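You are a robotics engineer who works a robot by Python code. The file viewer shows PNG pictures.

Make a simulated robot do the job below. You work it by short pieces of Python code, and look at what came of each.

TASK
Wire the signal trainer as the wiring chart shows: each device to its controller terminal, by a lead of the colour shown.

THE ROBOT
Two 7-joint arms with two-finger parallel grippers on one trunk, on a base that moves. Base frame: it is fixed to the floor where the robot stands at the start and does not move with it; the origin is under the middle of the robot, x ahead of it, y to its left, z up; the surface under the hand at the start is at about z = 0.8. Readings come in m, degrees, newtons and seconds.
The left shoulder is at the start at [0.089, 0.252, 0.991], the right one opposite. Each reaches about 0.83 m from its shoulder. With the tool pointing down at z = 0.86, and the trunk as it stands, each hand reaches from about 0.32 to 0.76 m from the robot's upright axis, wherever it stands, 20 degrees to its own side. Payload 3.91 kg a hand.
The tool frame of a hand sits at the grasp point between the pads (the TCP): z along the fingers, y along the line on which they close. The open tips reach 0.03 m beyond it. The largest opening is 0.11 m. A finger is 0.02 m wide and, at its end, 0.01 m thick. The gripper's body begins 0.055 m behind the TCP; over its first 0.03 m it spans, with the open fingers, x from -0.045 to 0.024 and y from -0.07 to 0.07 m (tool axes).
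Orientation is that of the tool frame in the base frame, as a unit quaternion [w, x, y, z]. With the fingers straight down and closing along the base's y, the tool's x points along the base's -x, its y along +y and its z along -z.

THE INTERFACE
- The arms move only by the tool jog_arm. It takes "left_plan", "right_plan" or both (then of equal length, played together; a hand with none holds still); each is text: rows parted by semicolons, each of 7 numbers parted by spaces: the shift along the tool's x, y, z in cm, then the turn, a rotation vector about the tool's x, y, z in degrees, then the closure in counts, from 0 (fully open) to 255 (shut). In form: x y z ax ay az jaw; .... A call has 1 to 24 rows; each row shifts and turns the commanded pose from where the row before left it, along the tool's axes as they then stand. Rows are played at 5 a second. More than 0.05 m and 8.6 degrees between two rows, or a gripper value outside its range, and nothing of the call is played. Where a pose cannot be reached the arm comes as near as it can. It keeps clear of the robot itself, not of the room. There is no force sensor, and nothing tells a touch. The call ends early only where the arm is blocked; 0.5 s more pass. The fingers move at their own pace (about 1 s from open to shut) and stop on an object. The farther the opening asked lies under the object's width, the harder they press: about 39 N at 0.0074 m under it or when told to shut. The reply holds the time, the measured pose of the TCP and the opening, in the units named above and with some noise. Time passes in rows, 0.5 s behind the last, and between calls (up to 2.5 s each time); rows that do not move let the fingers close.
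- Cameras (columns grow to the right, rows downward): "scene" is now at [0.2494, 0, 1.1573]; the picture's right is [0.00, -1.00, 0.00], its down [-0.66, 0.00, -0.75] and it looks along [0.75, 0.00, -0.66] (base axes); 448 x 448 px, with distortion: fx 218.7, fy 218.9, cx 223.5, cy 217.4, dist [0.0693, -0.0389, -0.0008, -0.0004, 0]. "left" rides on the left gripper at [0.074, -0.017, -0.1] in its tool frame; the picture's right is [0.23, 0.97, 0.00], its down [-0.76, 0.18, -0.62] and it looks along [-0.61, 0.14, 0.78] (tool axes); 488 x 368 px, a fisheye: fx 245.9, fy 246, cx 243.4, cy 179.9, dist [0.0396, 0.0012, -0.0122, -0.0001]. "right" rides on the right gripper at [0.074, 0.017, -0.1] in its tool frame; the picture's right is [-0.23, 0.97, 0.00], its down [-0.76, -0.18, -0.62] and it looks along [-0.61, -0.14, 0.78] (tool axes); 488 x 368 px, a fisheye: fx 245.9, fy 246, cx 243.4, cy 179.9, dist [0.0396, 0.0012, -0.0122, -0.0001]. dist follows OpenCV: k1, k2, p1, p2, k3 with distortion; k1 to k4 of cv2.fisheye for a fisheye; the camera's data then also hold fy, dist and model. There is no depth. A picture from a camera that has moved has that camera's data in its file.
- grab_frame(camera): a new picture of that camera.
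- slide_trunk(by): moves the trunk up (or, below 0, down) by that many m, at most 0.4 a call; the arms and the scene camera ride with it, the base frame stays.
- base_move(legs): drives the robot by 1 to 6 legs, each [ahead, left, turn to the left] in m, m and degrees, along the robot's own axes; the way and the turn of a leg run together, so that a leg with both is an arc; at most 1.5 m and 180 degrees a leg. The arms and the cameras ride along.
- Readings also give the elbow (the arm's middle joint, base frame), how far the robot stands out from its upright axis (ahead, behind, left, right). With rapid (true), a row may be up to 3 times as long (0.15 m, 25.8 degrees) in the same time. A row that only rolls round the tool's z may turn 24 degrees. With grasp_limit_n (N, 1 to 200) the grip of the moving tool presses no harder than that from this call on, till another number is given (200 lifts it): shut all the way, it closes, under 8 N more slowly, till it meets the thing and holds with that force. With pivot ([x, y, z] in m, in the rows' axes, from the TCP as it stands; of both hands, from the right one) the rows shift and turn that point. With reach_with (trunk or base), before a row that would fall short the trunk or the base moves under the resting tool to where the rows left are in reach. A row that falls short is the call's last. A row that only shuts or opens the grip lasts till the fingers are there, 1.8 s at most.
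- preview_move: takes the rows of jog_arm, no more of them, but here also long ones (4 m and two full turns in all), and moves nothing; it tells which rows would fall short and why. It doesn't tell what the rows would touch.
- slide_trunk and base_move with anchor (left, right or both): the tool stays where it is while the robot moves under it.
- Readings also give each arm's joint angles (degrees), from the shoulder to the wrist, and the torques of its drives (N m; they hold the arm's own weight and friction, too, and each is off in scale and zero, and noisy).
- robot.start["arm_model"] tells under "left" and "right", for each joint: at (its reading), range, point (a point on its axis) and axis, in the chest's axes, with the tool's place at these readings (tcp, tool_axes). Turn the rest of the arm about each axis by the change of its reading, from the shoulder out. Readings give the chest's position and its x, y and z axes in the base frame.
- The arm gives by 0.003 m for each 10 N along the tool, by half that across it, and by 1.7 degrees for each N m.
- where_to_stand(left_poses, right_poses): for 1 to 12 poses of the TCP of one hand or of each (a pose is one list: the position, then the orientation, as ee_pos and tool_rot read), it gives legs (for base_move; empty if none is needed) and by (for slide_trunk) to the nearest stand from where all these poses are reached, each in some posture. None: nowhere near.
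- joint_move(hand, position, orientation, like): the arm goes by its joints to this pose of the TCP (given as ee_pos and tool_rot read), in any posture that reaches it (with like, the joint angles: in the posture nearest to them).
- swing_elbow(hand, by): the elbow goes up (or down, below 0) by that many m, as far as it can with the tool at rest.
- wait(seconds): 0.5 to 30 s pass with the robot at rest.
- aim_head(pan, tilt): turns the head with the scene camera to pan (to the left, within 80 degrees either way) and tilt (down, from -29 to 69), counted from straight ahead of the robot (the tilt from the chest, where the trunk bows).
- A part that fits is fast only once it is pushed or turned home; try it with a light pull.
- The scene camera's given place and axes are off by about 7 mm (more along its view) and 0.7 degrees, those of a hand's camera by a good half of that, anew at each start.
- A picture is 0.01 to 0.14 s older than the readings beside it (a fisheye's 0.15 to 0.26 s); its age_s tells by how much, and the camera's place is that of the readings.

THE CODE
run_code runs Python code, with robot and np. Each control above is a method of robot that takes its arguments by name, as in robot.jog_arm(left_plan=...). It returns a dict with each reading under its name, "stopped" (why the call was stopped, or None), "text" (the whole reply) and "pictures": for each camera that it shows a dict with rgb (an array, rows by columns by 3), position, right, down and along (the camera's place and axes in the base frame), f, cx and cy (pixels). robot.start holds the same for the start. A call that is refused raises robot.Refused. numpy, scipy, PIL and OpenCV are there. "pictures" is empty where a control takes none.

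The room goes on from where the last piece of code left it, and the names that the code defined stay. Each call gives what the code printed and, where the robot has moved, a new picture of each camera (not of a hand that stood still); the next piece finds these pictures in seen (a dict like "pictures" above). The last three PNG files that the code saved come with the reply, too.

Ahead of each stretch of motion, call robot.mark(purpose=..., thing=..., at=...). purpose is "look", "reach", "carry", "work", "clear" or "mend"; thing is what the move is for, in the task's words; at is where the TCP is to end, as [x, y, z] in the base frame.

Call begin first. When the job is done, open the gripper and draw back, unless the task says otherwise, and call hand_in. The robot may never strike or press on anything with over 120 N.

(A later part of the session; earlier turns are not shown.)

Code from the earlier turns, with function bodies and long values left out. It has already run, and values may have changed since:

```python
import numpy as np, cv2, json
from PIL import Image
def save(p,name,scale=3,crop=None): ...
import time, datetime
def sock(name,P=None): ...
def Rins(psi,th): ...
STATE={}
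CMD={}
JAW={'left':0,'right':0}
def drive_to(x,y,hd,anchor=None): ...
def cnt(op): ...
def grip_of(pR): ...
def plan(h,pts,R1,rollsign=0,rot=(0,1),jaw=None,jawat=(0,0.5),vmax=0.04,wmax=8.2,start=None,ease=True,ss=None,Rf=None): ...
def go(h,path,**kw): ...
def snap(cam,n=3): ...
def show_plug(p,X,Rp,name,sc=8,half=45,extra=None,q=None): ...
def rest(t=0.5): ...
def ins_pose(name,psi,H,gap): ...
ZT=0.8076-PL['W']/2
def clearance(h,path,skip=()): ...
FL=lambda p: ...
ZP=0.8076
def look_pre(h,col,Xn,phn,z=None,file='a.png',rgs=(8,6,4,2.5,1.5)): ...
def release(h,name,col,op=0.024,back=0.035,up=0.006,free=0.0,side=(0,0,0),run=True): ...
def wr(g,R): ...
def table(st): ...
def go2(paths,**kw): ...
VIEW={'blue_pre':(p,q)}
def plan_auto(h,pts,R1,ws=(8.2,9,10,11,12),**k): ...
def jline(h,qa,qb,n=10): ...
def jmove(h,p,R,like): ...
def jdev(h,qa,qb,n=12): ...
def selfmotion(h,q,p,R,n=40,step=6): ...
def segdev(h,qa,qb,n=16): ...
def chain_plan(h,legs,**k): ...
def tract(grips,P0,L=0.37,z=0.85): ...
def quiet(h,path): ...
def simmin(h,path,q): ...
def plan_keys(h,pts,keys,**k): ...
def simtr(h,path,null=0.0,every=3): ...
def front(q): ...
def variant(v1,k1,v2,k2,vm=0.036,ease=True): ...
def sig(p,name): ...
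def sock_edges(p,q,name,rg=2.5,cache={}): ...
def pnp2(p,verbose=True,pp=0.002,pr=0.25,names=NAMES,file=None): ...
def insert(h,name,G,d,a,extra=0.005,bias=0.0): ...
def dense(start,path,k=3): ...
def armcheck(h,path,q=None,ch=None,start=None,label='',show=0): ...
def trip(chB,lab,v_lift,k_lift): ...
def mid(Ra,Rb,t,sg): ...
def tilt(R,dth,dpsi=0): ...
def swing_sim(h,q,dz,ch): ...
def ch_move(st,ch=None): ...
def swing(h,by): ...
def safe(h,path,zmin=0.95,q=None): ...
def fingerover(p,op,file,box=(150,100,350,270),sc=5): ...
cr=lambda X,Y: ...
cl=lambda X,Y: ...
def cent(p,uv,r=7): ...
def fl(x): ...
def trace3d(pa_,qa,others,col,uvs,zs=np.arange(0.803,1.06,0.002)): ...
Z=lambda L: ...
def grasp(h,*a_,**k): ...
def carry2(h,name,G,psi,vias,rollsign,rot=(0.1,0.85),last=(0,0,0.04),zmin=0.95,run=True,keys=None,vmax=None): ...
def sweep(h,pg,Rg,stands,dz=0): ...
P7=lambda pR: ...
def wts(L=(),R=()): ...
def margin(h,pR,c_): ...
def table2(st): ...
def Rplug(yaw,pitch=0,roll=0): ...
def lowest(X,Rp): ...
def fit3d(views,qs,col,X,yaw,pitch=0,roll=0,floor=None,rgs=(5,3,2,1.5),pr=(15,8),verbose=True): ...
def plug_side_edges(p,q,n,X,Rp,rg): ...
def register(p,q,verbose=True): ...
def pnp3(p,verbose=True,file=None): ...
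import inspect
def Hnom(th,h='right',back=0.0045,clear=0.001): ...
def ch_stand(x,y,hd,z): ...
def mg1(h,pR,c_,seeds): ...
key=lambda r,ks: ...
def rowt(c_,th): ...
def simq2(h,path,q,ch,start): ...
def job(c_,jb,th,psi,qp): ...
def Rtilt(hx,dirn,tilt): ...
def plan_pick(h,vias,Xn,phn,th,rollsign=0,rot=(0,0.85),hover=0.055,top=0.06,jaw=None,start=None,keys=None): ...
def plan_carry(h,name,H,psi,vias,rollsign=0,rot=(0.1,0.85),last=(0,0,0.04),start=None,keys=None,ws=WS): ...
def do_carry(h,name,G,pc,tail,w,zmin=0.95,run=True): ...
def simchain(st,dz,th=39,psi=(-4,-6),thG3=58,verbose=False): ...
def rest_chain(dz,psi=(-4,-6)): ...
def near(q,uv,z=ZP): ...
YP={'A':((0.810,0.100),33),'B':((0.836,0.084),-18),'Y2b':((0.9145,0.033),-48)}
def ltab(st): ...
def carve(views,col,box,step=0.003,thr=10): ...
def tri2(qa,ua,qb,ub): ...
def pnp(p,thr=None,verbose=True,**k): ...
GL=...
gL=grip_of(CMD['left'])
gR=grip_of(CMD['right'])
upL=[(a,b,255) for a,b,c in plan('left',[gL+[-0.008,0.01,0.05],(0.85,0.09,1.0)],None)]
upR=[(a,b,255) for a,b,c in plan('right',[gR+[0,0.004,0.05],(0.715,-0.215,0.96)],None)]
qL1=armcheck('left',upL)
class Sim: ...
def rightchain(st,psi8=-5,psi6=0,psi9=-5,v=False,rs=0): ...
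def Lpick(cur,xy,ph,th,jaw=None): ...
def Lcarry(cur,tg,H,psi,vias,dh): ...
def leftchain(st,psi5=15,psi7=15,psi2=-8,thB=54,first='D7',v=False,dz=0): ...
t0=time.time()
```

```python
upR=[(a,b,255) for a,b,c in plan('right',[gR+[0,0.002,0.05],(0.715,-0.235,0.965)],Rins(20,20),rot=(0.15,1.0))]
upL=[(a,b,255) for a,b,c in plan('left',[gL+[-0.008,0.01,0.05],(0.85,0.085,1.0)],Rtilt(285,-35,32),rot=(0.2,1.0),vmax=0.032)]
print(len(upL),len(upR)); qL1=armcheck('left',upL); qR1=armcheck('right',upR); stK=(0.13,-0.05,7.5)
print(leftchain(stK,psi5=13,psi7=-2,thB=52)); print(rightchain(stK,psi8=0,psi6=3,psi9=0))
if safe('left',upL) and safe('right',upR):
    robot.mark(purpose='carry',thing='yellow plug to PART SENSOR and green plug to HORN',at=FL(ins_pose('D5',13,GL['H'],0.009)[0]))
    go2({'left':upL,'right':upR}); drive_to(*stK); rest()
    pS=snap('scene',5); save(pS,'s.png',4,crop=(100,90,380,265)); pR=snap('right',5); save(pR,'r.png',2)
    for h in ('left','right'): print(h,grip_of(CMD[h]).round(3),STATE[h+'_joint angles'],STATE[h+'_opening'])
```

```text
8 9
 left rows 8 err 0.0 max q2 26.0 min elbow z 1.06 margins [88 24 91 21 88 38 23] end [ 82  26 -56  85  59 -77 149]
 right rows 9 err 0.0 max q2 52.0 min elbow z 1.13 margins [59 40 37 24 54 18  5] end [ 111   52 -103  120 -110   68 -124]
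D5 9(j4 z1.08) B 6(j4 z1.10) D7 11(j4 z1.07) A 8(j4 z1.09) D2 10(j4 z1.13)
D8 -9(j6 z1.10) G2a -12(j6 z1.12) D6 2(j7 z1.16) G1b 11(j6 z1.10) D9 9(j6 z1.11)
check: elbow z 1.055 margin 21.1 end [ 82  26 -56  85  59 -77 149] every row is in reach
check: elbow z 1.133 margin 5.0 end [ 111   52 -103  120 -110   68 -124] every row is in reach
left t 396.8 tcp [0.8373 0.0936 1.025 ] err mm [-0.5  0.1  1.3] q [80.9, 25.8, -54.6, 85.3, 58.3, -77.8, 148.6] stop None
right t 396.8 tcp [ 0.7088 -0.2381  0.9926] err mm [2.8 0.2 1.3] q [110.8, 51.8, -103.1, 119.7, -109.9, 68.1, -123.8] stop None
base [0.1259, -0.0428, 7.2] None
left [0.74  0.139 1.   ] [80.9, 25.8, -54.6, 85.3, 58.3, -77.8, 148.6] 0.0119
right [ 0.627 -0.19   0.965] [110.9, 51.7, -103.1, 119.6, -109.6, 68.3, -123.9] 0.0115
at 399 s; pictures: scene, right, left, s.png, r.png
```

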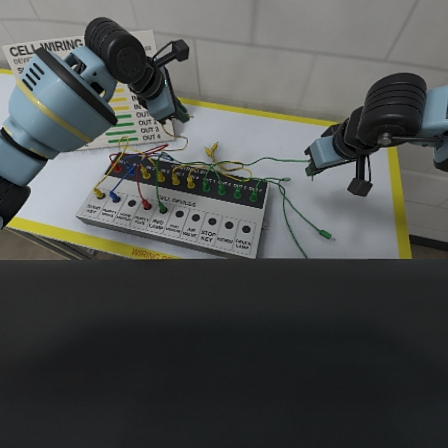

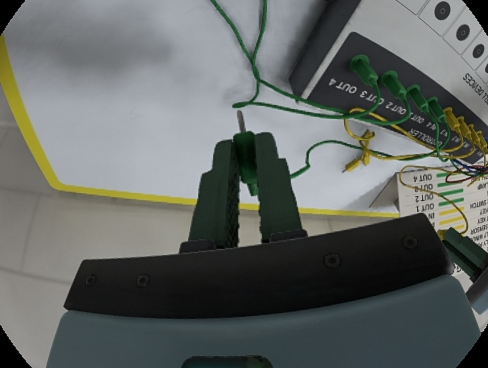

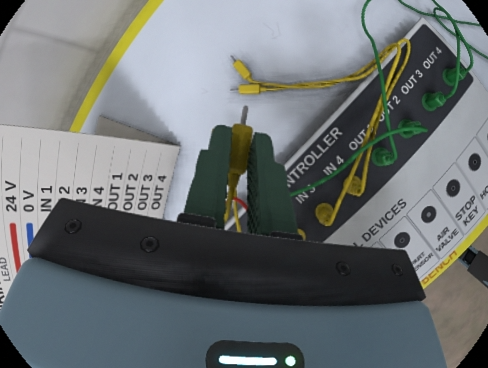

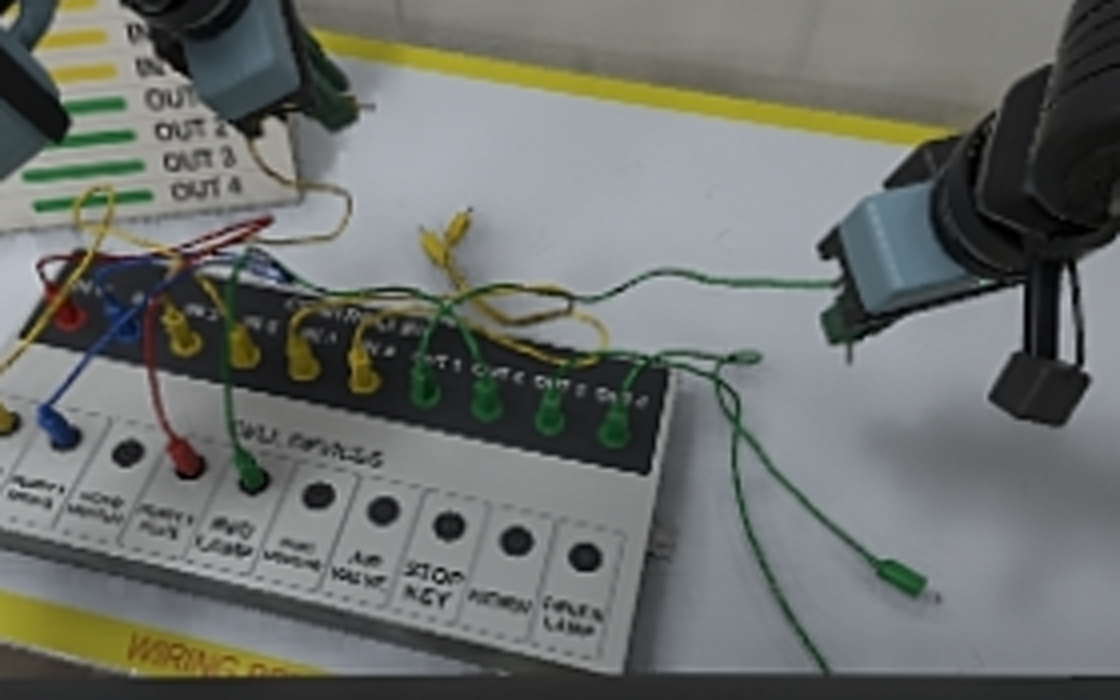

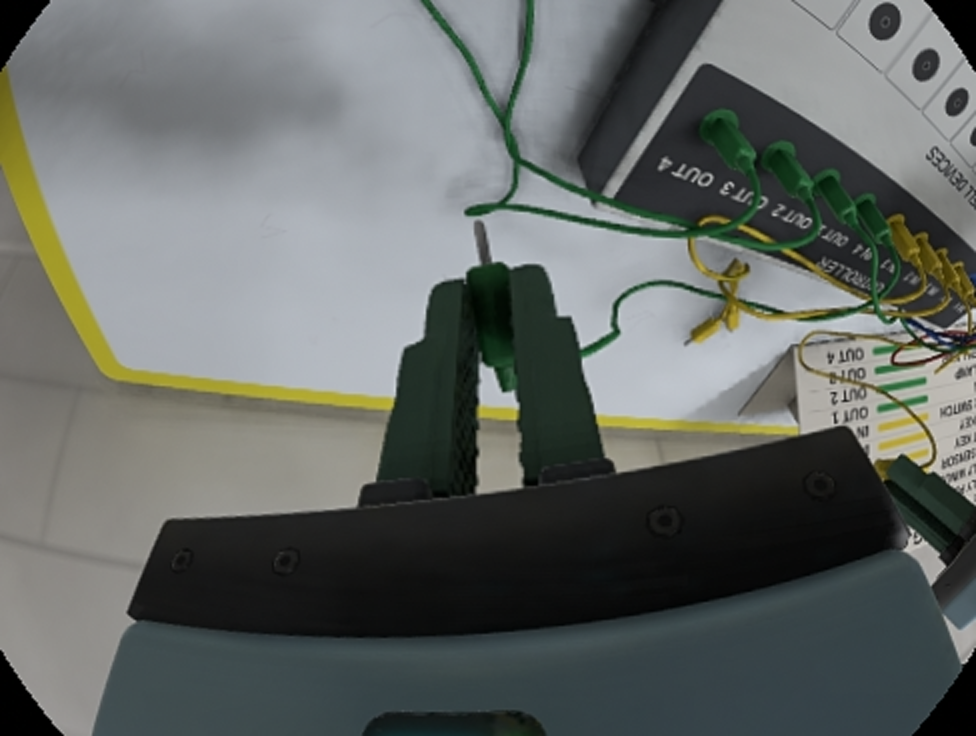

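```python
pL=snap('left',8); qL_,_=pnp(pL); qR_,_=pnp(pR); qS,_=pnp(pS); VIEW['y_left']=(pL,qL_); VIEW['y_right']=(pR,qR_); VIEW['y_scene']=(pS,qS)
def crop(p,box,sc,file,gam=0.8):
    im=cv2.resize(p['rgbf'][box[1]:box[3],box[0]:box[2]].astype(np.float32),None,fx=sc,fy=sc,interpolation=cv2.INTER_CUBIC); im=im+0.8*(im-cv2.GaussianBlur(im,(0,0),sc*0.9))
    im=np.clip(255*(np.clip(im,0,255)/255)**gam,0,255).astype(np.uint8); Image.fromarray(im).save(file); return im
crop(pL,(220,20,430,130),7,'a.png'); crop(pL,(310,20,440,235),5,'b.png'); crop(pR,(330,95,488,190),8,'c.png');
```

```text
pnp2 left {'D5': 48, 'D6': 48, 'D7': 48, 'D8': 48, 'C3': 16, 'C4': 29, 'C5': 25, 'C6': 39, 'C7': 35, 'C8': 37, 'C9': 32} shift [ 1.5 -1.3  1. ] turn [ 0.11  0.01 -0.05] bias [ 0.03 -0.    0.    0.18  0.24] med px 0.06
pnp2 right {'D6': 40, 'D7': 48, 'D8': 33, 'C3': 18, 'C4': 19, 'C5': 23, 'C6': 20, 'C7': 25, 'C8': 36, 'C9': 37} shift [0.4 1.4 0.2] turn [ 0.06 -0.1  -0.09] bias [ 0.06 -0.    0.    0.07  0.13] med px 0.08
pnp2 scene {'D0': 38, 'D1': 41, 'D2': 48, 'D3': 41, 'D4': 41, 'D5': 48, 'D6': 48, 'D7': 48, 'D8': 48, 'D9': 48, 'C0': 34, 'C1': 30, 'C2': 39, 'C3': 40, 'C4': 38, 'C5': 39, 'C6': 39, 'C7': 37, 'C8': 39, 'C9': 41} shift [ 0.8 -0.3  0.3] turn [0.03 0.09 0.  ] bias [0.03 0.03 0.12 0.04 0.09] med px 0.08
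at 399 s; pictures: a.png, b.png, c.png
```

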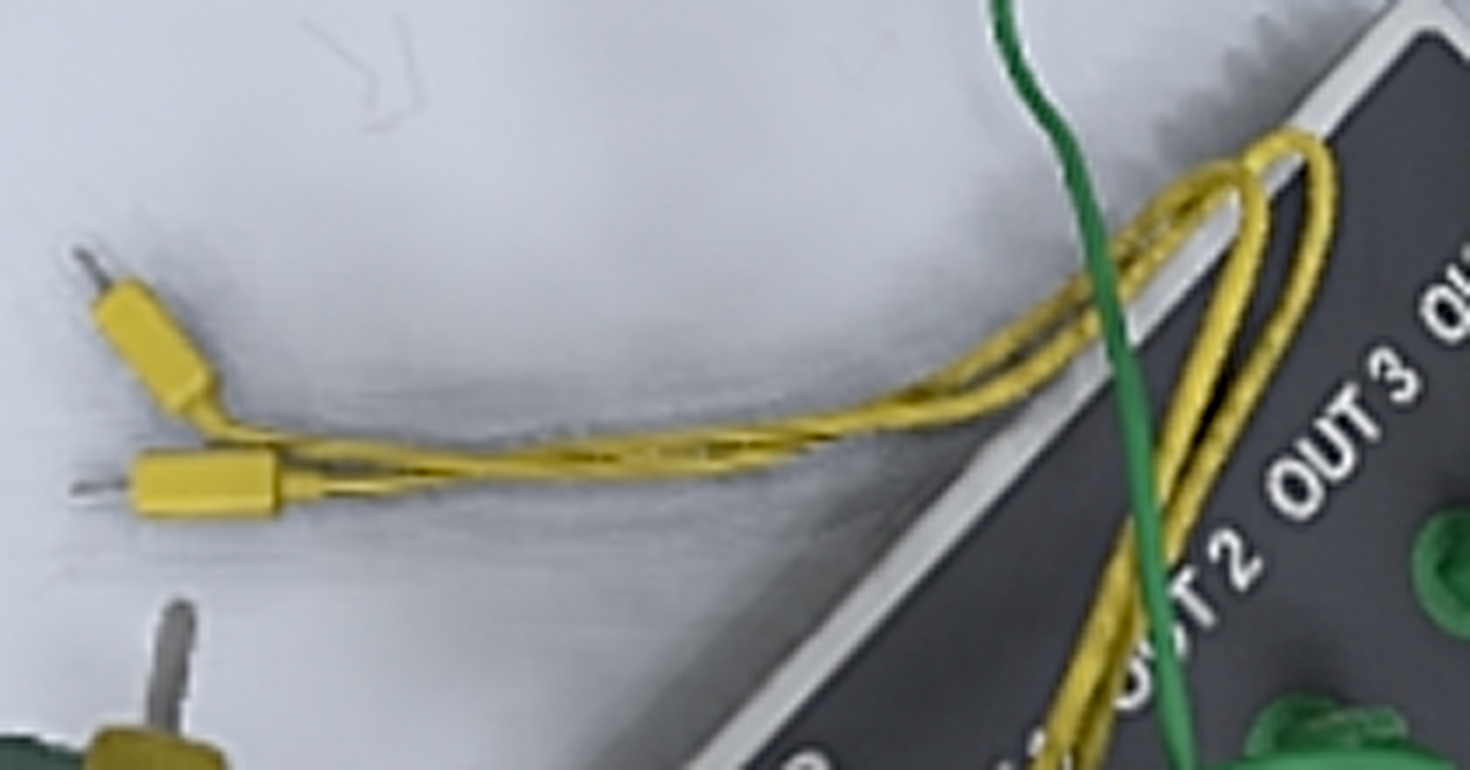

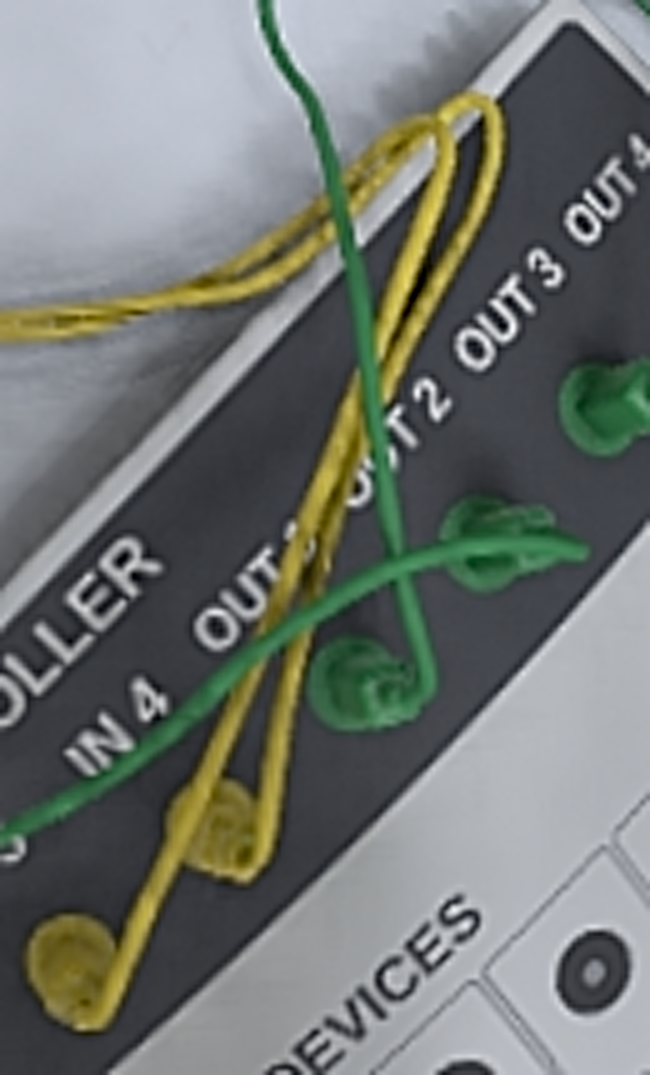

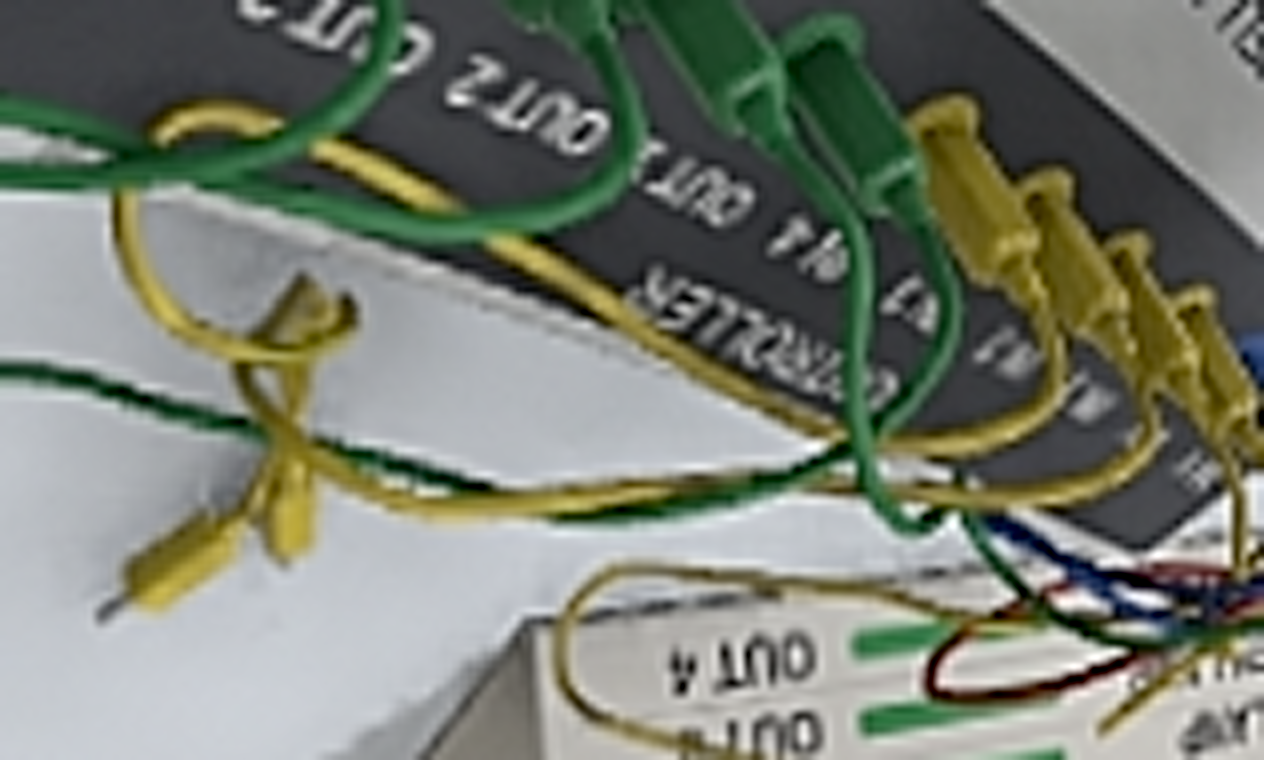

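```python
psi5=13
pc,tail,w=plan_carry('left','D5',GL['H'],psi5,[(0.6,0.125,0.985)],rot=(0,0.97),last=(0,0,0.045),keys=[(0.4,Rtilt(235,-8,26),0),(0.72,Rtilt(198,psi5,28),0)])
armcheck('left',pc+tail,show=3)
d,a,p=do_carry('left','D5',GL,pc,tail,w)
pS=snap('scene',5); save(pS,'s.png',4,crop=(60,90,340,265))
```

```text
2 [0.7  0.13 1.  ] [ 82.  29. -60.  96.  57. -82. 139.] [0.39 0.38 1.1 ]
    5 [0.65 0.13 0.99] [ 84.  32. -66. 106.  55. -86. 126.] [0.38 0.4  1.11]
    8 [0.61 0.13 0.99] [ 87.  34. -73. 115.  53. -91. 113.] [0.38 0.4  1.13]
    11 [0.56 0.13 0.97] [ 89.  35. -82. 125.  49. -96. 102.] [0.38 0.41 1.13]
    14 [0.53 0.13 0.9 ] [  83.   34. -101.  132.   15.  -99.  105.] [0.37 0.4  1.09]
    17 [0.5  0.13 0.89] [  80.   33. -104.  134.    9. -103.  107.] [0.37 0.4  1.08]
 left rows 18 err 0.0 max q2 36.0 min elbow z 1.07 margins [ 81  49  41  10 106  12  25] end [  80   33 -104  134    9 -103  107]
clear mm: finger-box 5@16, finger-plug 18@16
check: elbow z 1.072 margin 9.8 end [  80   33 -104  134    9 -103  107] every row is in reach
rows 16 w 8.2
t 402.9 tcp [0.509  0.1281 0.9066] err mm [-1.   0.4  1.1] deg [ 0.2  0.1 -0.1] open 0.0119 q [80.7, 33.9, -103.1, 130.2, 9.5, -98.0, 105.3] stop None
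in hand: along, across, up, yaw [ 0.06 -0.31  0.01  0.02] n 93 rms 0.29
slip since grasp mm 0.07
pnp2 left {'D2': 48, 'D3': 37, 'D4': 38, 'D5': 48, 'D6': 48, 'D7': 48, 'D8': 48, 'C4': 13, 'C5': 37, 'C6': 36, 'C7': 36, 'C8': 36, 'C9': 35} shift [ 0.1 -1.5  0.5] turn [-0.08 -0.1  -0.04] bias [ 0.08 -0.    0.    0.1   0.07] med px 0.08
D5 tip offset mm: ahead -0.9 left -0.9 up 10.9  lean deg: ahead 0.0 left 0.2
at 403 s; pictures: scene, left, a.png, l.png, s.png
```

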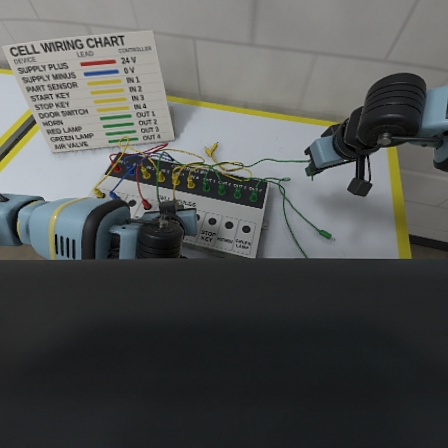

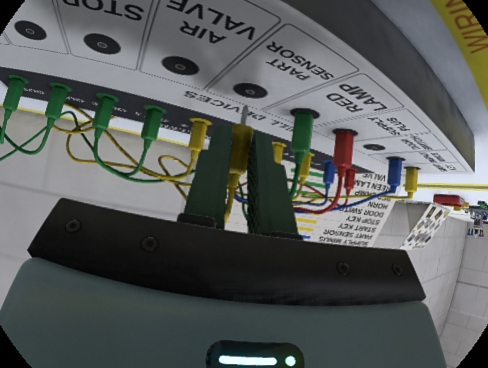

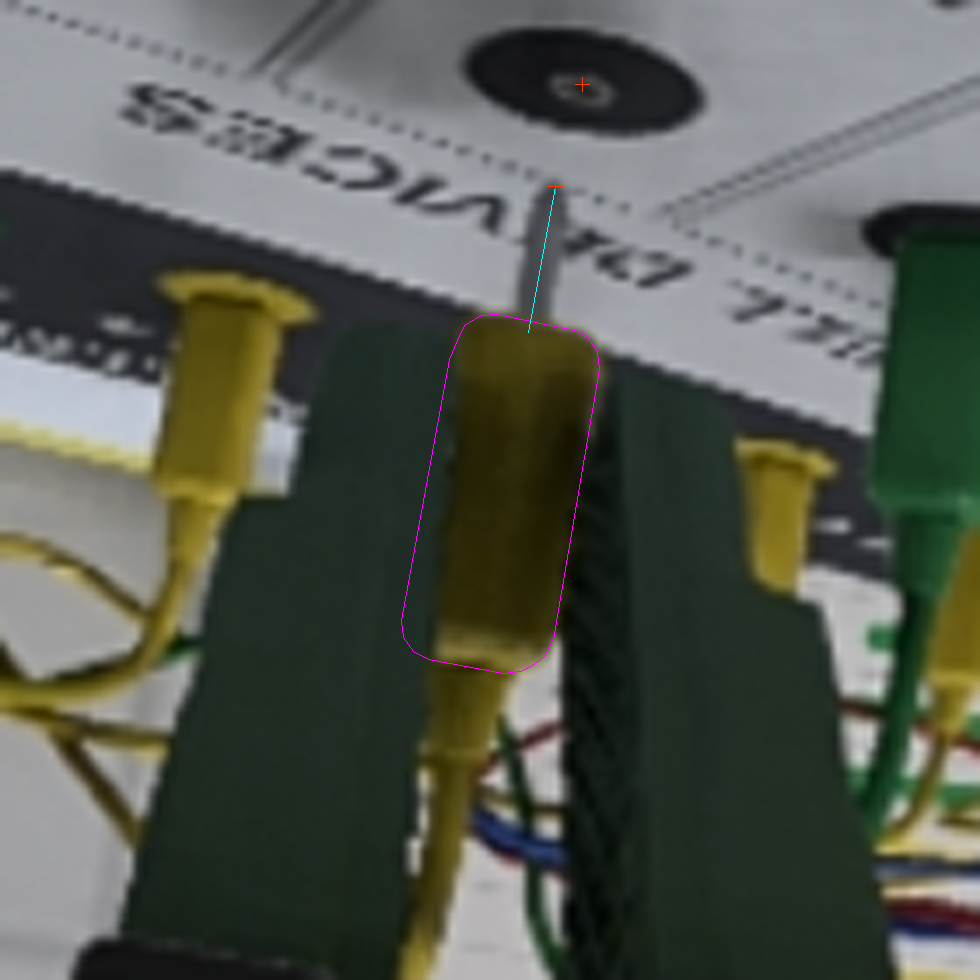

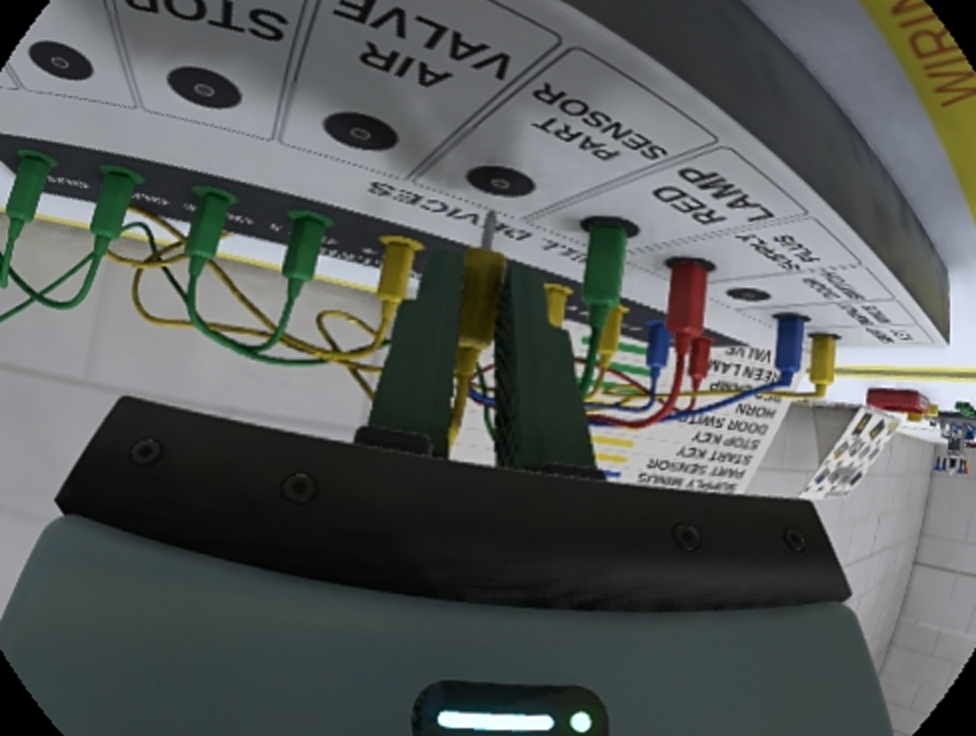

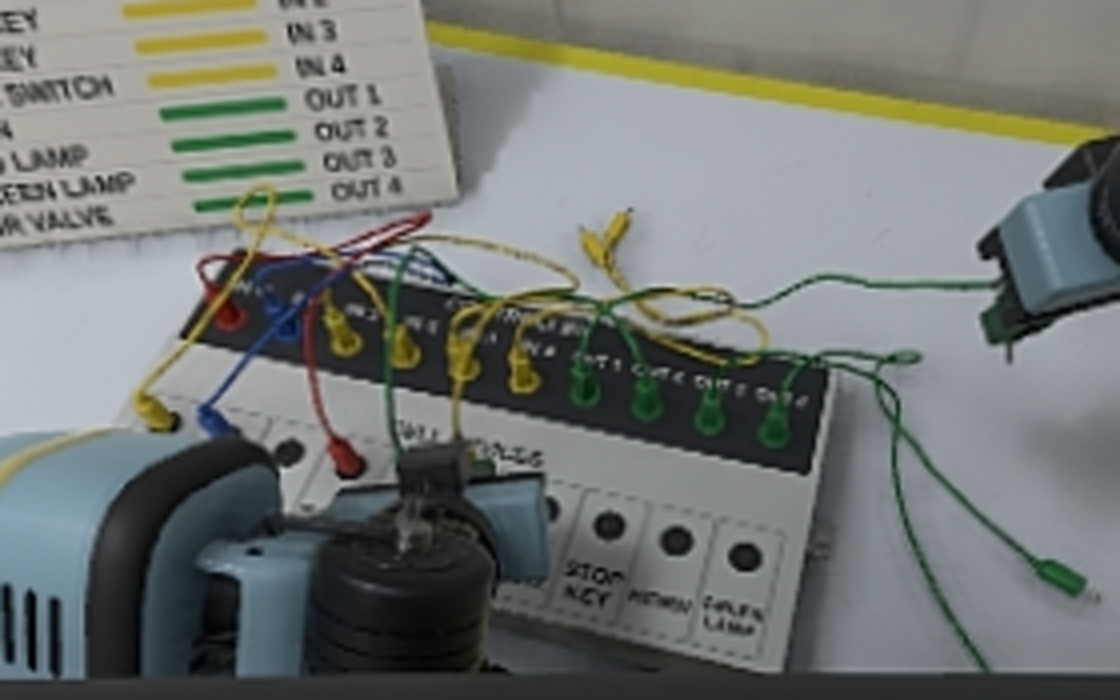

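```python
ok,d,a,T0,p=insert('left','D5',GL,d,a); print(ok); save(p,'l.png',2)
```

```text
t 404.0 tcp [0.5101 0.1282 0.8965] err mm [-0.4 -0.4 -0.6] deg [ 0.3  0.1 -0.2] open 0.0119 q [80.7, 33.8, -104.6, 129.3, 8.8, -97.0, 106.3] stop None
pnp2 left {'D2': 48, 'D3': 37, 'D4': 38, 'D5': 46, 'D6': 48, 'D7': 48, 'D8': 48, 'C5': 37, 'C6': 36, 'C7': 36, 'C8': 36, 'C9': 29} shift [ 2.  -0.9  0.9] turn [ 0.08 -0.06 -0.13] bias [0.07 0.   0.   0.12 0.14] med px 0.1
D5 tip offset mm: ahead -0.6 left 0.1 up 1.6  lean deg: ahead 0.0 left 0.2
t 405.3 tcp [0.5089 0.1293 0.8886] err mm [-2.   0.7 -0.4] deg [0.  0.1 0. ] open 0.0119 q [79.9, 33.8, -104.8, 128.3, 7.9, -96.1, 106.6] stop None
pnp2 left {'D3': 37, 'D4': 38, 'D5': 46, 'D6': 48, 'D7': 48, 'D8': 35, 'C6': 35, 'C7': 36, 'C8': 36} shift [ 0.4 -1.5 -1.5] turn [ 0.04 -0.07 -0.09] bias [ 0.08 -0.    0.    0.    0.19] med px 0.1
D5 tip offset mm: ahead -0.3 left 0.1 up -6.3  lean deg: ahead -0.1 left -0.1
force [-2.2  0.7  1.2]
t 406.6 tcp [0.5093 0.1295 0.8814] err mm [-1.6  0.9  4.9] deg [ 0.3 -0.6  0.3] open 0.0119 q [78.7, 33.4, -105.4, 127.2, 5.8, -96.0, 107.1] stop None
force [-1.6  4.1 12.2]
pnp2 left {'D3': 36, 'D4': 39, 'D5': 31, 'D6': 48, 'D7': 48, 'D8': 29} shift [ 0.1 -0.2 -0.8] turn [-0.02 -0.33 -0.12] bias [0.11 0.   0.   0.   0.  ] med px 0.09
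D5 tip offset mm: ahead -0.2 left 0.1 up -13.6  lean deg: ahead 1.1 left -0.1
True
at 407 s; pictures: scene, left, a.png, l.png
```

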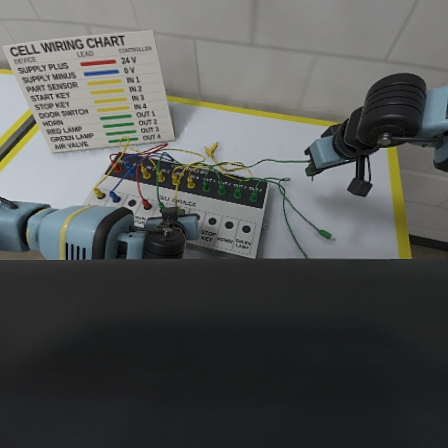

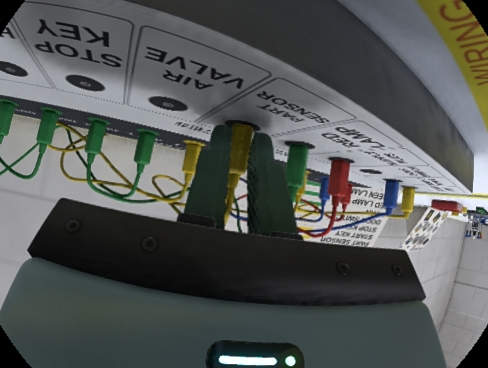

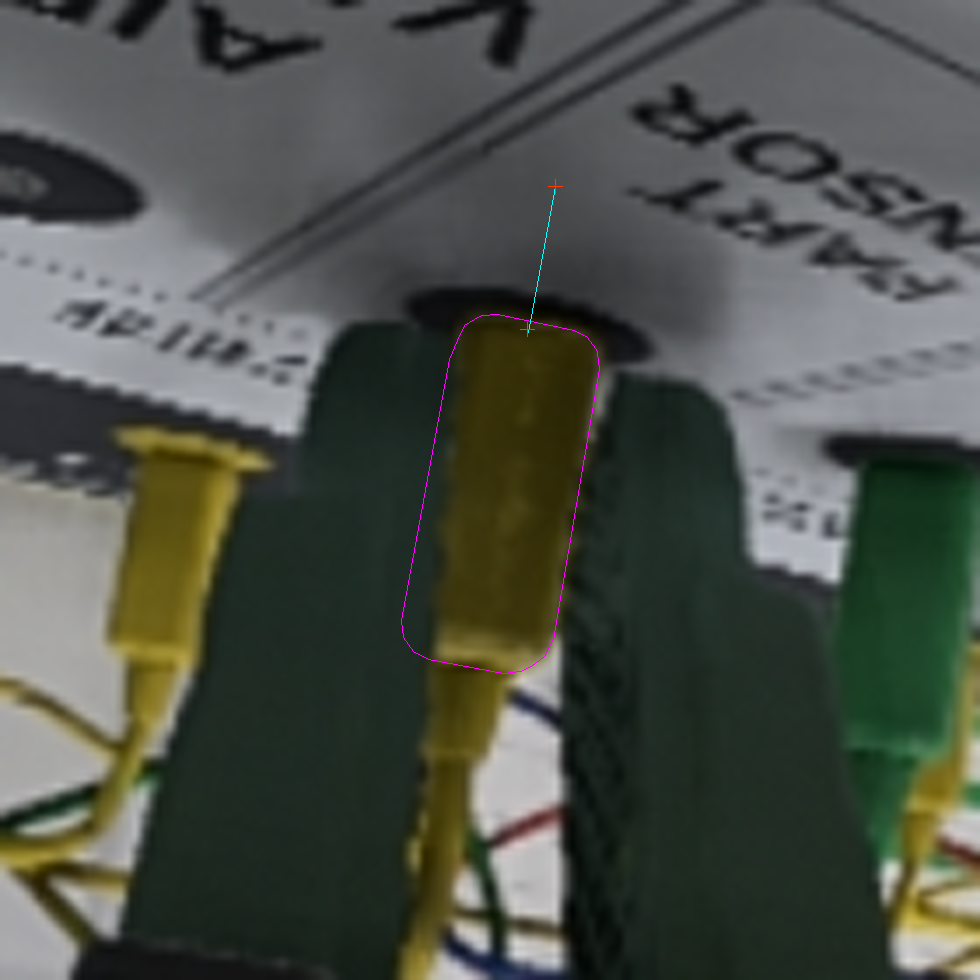

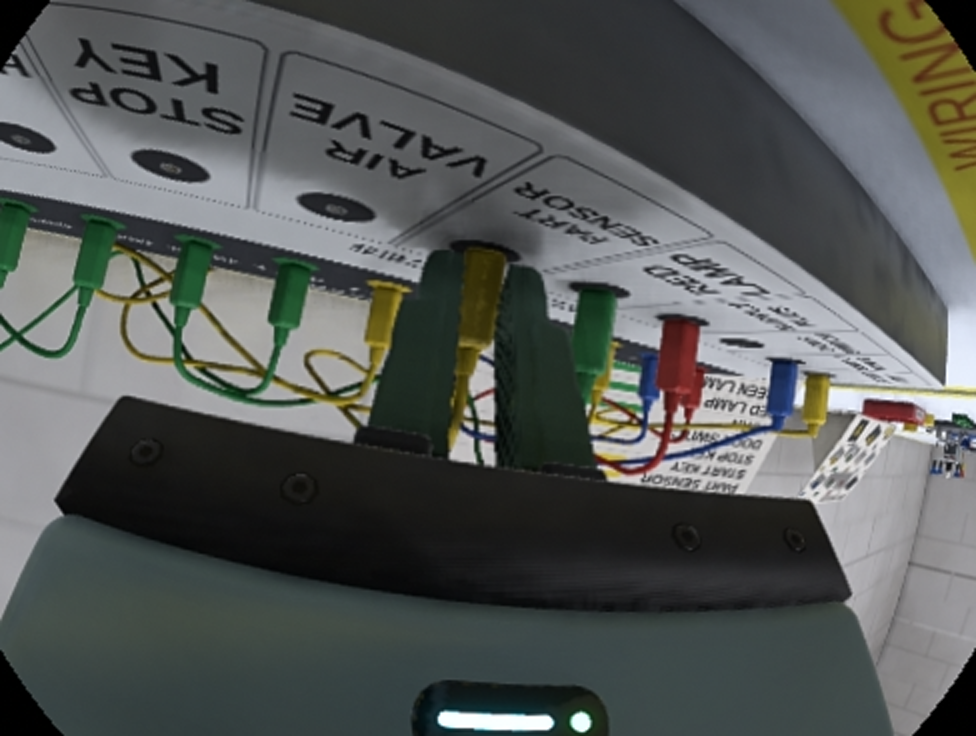

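```python
rows=release('left','D5','Y',op=0.022,run=False); clearance('left',rows[1:],skip=('D5',))
if safe('left',rows): release('left','D5','Y',op=0.022)
pv,qv=VIEW['y_left']
XB,AB=fit3d([pv],[qv],'Y',np.array([0.836,0.084,ZP]),-18,0,floor=ZT); XA,AA=fit3d([pv],[qv],'Y',np.array([0.81,0.10,ZP]),33,0,floor=ZT)
thL=53
pa,pg_,w=Lpick(CMD['left'],XB[:2],AB[0],thL,jaw=cnt(0.026)); armcheck('left',pa+[pg_],show=3,label=str(w)); clearance('left',pa+[pg_]); print(safe('left',pa+[pg_]))
```

```text
preview 4 rows: every row is in reach
clear mm: finger-box 3@0, finger-plug 17@0
check: elbow z 1.071 margin 10.0 end [  80   33 -104  134    8 -102  107] every row is in reach
preview 4 rows: every row is in reach
t 408.6 tcp [0.4835 0.1233 0.9103] err mm [-2.2  0.5  0.5] deg [ 0.1 -0.1  0.3] open 0.0215 q [79.7, 33.0, -104.4, 134.3, 8.1, -103.1, 107.4] stop None
fit3d [0.8371 0.0839 0.8115] yaw,pitch,roll [-17.4  17.8   3.5] sd [0.5 0.2 1.8 0.8 3.8 3.2] n [60] rms 0.12 lowest 0.8013 bias [0.12]
fit3d [0.8122 0.1012 0.8078] yaw,pitch,roll [32.8  0.  -5.5] sd [0.8 0.2 2.1 1.8 9.8 4.3] n [54] rms 0.15 lowest 0.8013 bias [0.14]
    2 [0.52 0.13 0.95] [ 93.  35. -93. 134.  42. -98.  84.] [0.39 0.41 1.15]
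    5 [0.57 0.12 0.98] [102.  33. -92. 121.  57. -89.  48.] [0.4  0.4  1.19]
    8 [0.62 0.12 0.98] [106.  31. -95. 110.  63. -81.  12.] [0.41 0.39 1.21]
    11 [0.67 0.11 0.99] [109.  27. -97.  98.  69. -75. -24.] [0.42 0.37 1.22]
    14 [0.71 0.1  0.99] [109.  22. -99.  85.  74. -69. -62.] [0.44 0.34 1.23]
    17 [0.76 0.09 0.98] [ 108.   16.  -99.   70.   79.  -64. -101.] [0.45 0.31 1.22]
    20 [0.81 0.09 0.95] [ 103.    6.  -98.   47.   85.  -59. -145.] [0.46 0.26 1.19]
    23 [0.84 0.08 0.86] [  93.    5. -101.   43.   75.  -36. -157.] [0.45 0.25 1.13]
10 left rows 25 err 0.0 max q2 35.0 min elbow z 1.08 margins [61 23 44  7 79 13  5] end [  87    0  -99   29   79  -32 -167]
clear mm: finger-table 1@24, finger-plug 26@0, body-box 40@24
check: elbow z 1.084 margin 5.0 end [  87    0  -99   29   79  -32 -167] every row is in reach
True
at 409 s; pictures: scene, left
```

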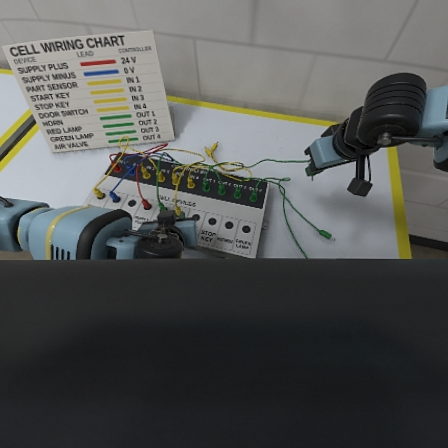

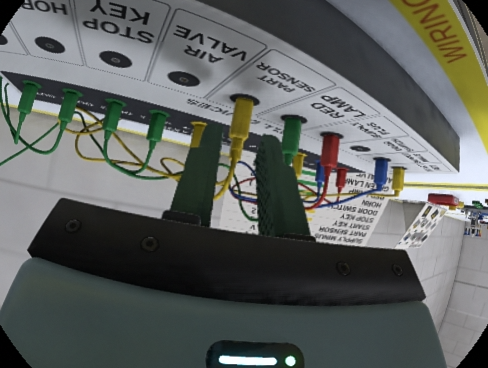

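```python
pv2=VIEW['blueb_pre']; pv2=pv2[0] if isinstance(pv2,(tuple,list)) else pv2; qv2,_=pnp(pv2,verbose=False)
vs_=[VIEW['y_left'],VIEW['y_right'],VIEW['y_scene']]
for sel in (vs_,vs_[:2],vs_+[(pv2,qv2)]):
    XB,AB=fit3d([v[0] for v in sel],[v[1] for v in sel],'Y',np.array([0.836,0.084,0.809]),-18,8,floor=None,rgs=(3,2,1.5))
ims=[]
for p_,q_ in vs_[:2]+[(pv2,qv2)]:
    show_plug(p_,XB,Rplug(*AB),'a.png',half=25,sc=10,q=q_); ims.append(np.array(Image.open('a.png')))
Image.fromarray(np.hstack(ims)).save('a.png'); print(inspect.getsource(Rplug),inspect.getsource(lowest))
```

```text
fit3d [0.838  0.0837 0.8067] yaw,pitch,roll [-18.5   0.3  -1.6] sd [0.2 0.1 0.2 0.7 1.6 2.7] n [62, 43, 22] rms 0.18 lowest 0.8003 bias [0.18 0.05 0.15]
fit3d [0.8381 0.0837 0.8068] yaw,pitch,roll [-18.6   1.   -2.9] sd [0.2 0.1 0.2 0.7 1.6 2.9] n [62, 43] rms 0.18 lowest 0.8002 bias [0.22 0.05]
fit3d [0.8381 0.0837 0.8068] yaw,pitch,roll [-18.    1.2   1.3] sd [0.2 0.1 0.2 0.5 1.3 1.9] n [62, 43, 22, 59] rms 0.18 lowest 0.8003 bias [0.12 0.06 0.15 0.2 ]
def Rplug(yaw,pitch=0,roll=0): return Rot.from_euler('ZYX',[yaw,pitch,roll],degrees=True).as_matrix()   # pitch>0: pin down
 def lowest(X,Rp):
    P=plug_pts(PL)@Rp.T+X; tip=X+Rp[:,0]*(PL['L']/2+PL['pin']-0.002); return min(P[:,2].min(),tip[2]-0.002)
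at 409 s; pictures: a.png
```

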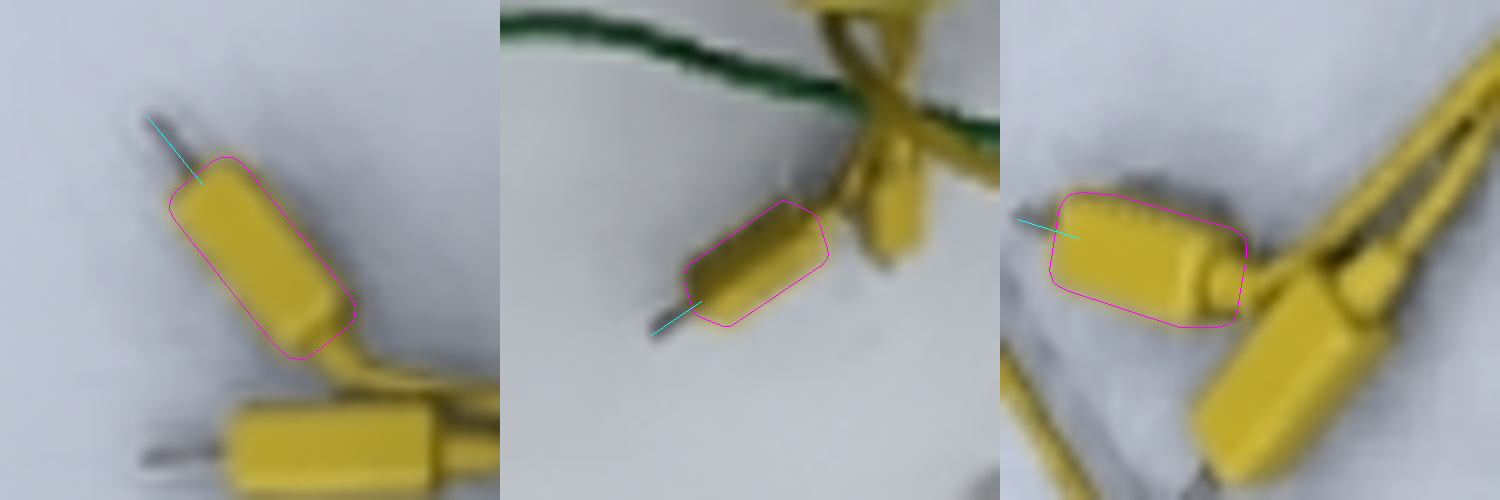

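```python
thL=52; XB=np.array([0.8381,0.0837,ZP])
pa,pg_,w=Lpick(CMD['left'],XB[:2],-18.3,thL,jaw=cnt(0.026)); armcheck('left',pa+[pg_],label=str(w))
if safe('left',pa+[pg_]):
    robot.mark(purpose='reach',thing='outer free yellow plug behind the trainer',at=FL(pg_[0])); go('left',pa,**({'rapid':True} if w>8.3 else {})); rest()
    p,q,X,a=look_pre('left','Y',XB,-18.3); save(p,'l.png',2); pR=snap('right'); save(pR,'r.png',2)
```

```text
10 left rows 25 err 0.0 max q2 35.0 min elbow z 1.08 margins [61 23 44  7 79 13  4] end [  87    0  -99   30   79  -30 -168]
check: elbow z 1.084 margin 4.1 end [  87    0  -99   30   79  -30 -168] every row is in reach
t 413.8 tcp [0.8226 0.0893 0.8816] err mm [-0.7  0.2  0.1] deg [-0.2 -0.  -0.2] open 0.0246 q [92.8, 5.9, -101.0, 43.6, 74.9, -34.8, -157.5] stop None
no sockets
no socket edges
plug [0.836  0.0845 0.8076] -18.3 rms 0.17 n 113 | free z [0.8359 0.0845 0.808 ] 0.16
at 414 s; pictures: scene, left, a.png, l.png, r.png
```

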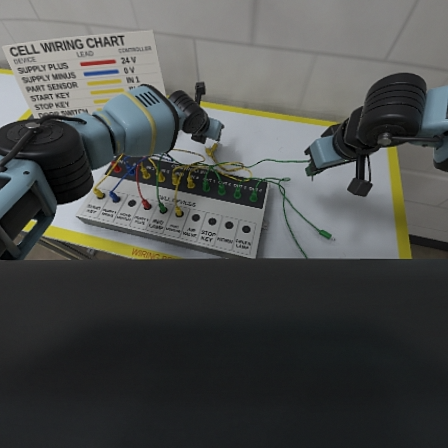

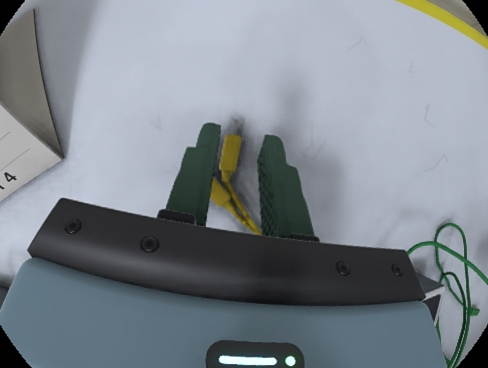

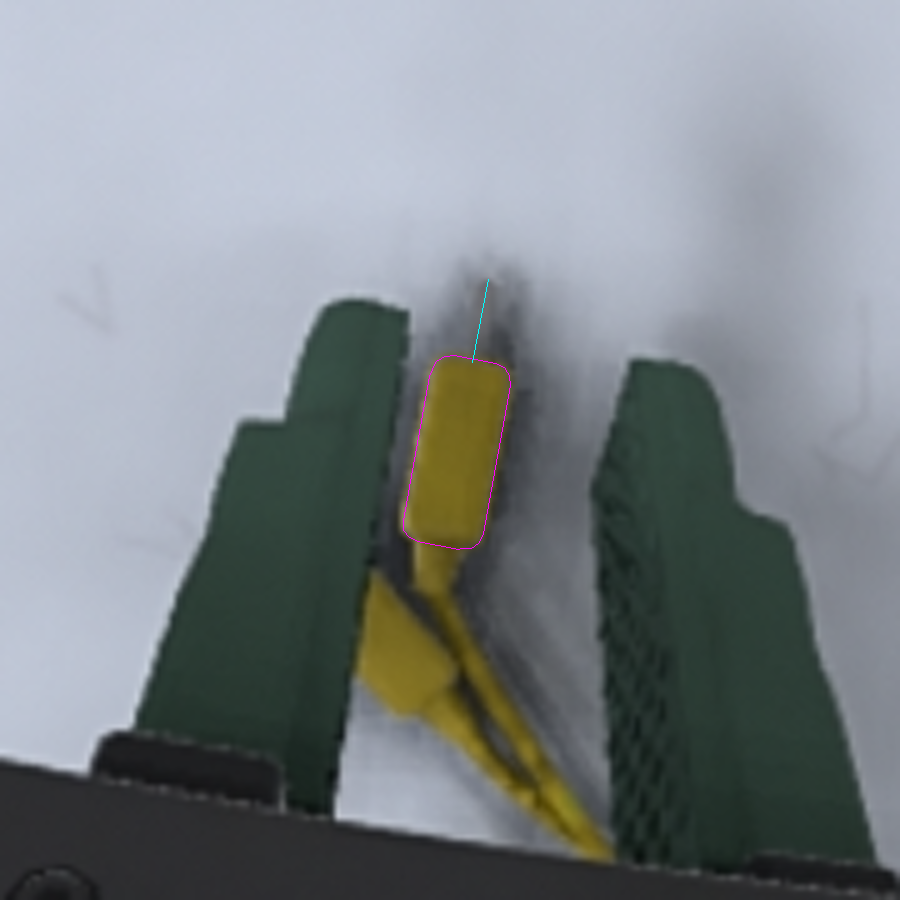

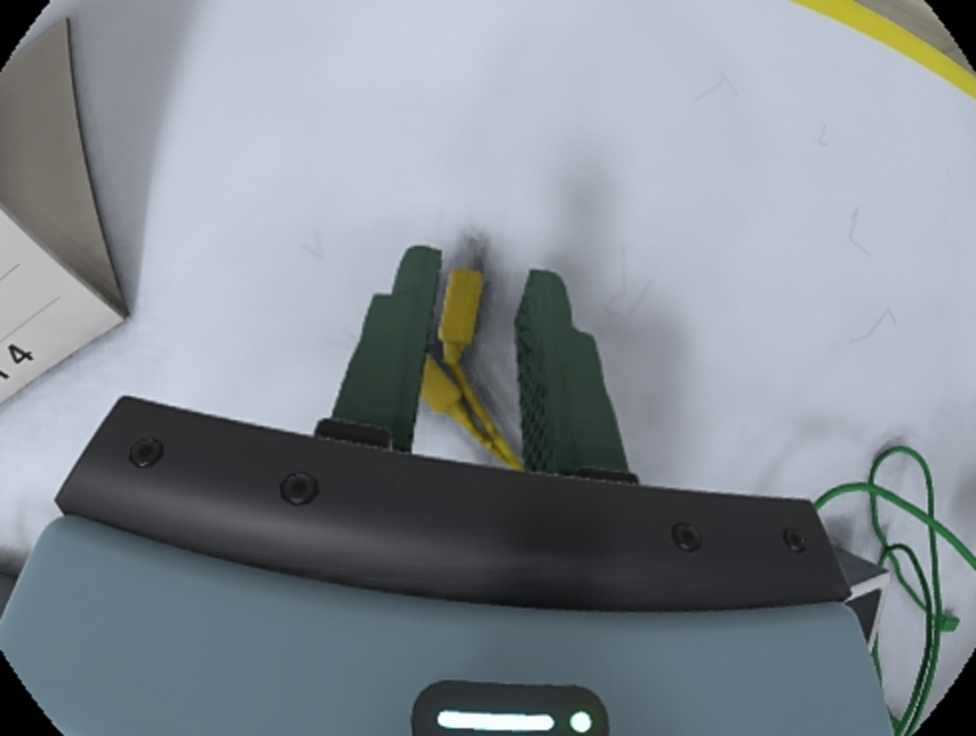

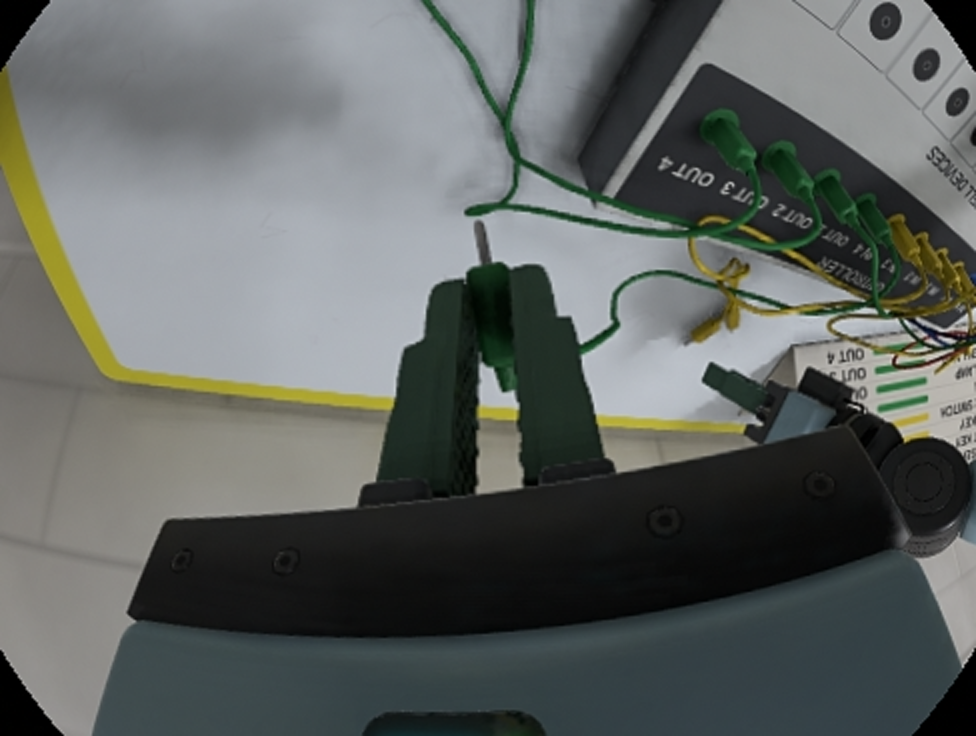

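```python
JAW['left']=cnt(0.0212)
GL=grasp('left','Y',p,q,X,a,thL,clear=0.001,back=0.0045)
if GL: save(GL['p'],'l.png',2); print(GL['c0']*1e3,GL['H'][0]*1e3,GL['th'])
```

```text
clear mm: finger-table 1@0, body-box 37@0
t 415.5 tcp [0.8243 0.0897 0.8328] err mm [-0.1 -0.4  0.1] deg [-0.   0.3 -0.3] open 0.0205 q [86.4, -0.5, -97.4, 28.6, 79.3, -31.1, -170.0] stop None
no sockets
no socket edges
plug in tool (along,across,up mm): by height [ 15.1  -2.4 -25.8] by size [ 14.9  -2.2 -24.5] rms 0.21 0.15 th 52.2 yaw 0.3
finger tip above the support mm 1.6
behind face 3.7, above support 1.9, across -2.2 mm
t 416.5 tcp [0.8243 0.0898 0.8333] err mm [-0.1 -0.3  0.6] deg [-0.   0.1  0.3] open 0.0117 q [86.5, -0.4, -97.9, 29.0, 78.6, -31.1, -168.4] stop None
no sockets
no socket edges
no sockets
no socket edges
hand rose mm 0.2 opening 0.0117
in hand: along, across, up, yaw [-0.02 -0.18  0.01  0.02] n 93 rms 0.2
[-3.4711  0.5    28.9036] [-3.486   0.5    28.8841] 52.180879367986726
at 417 s; pictures: scene, left, a.png, l.png
```

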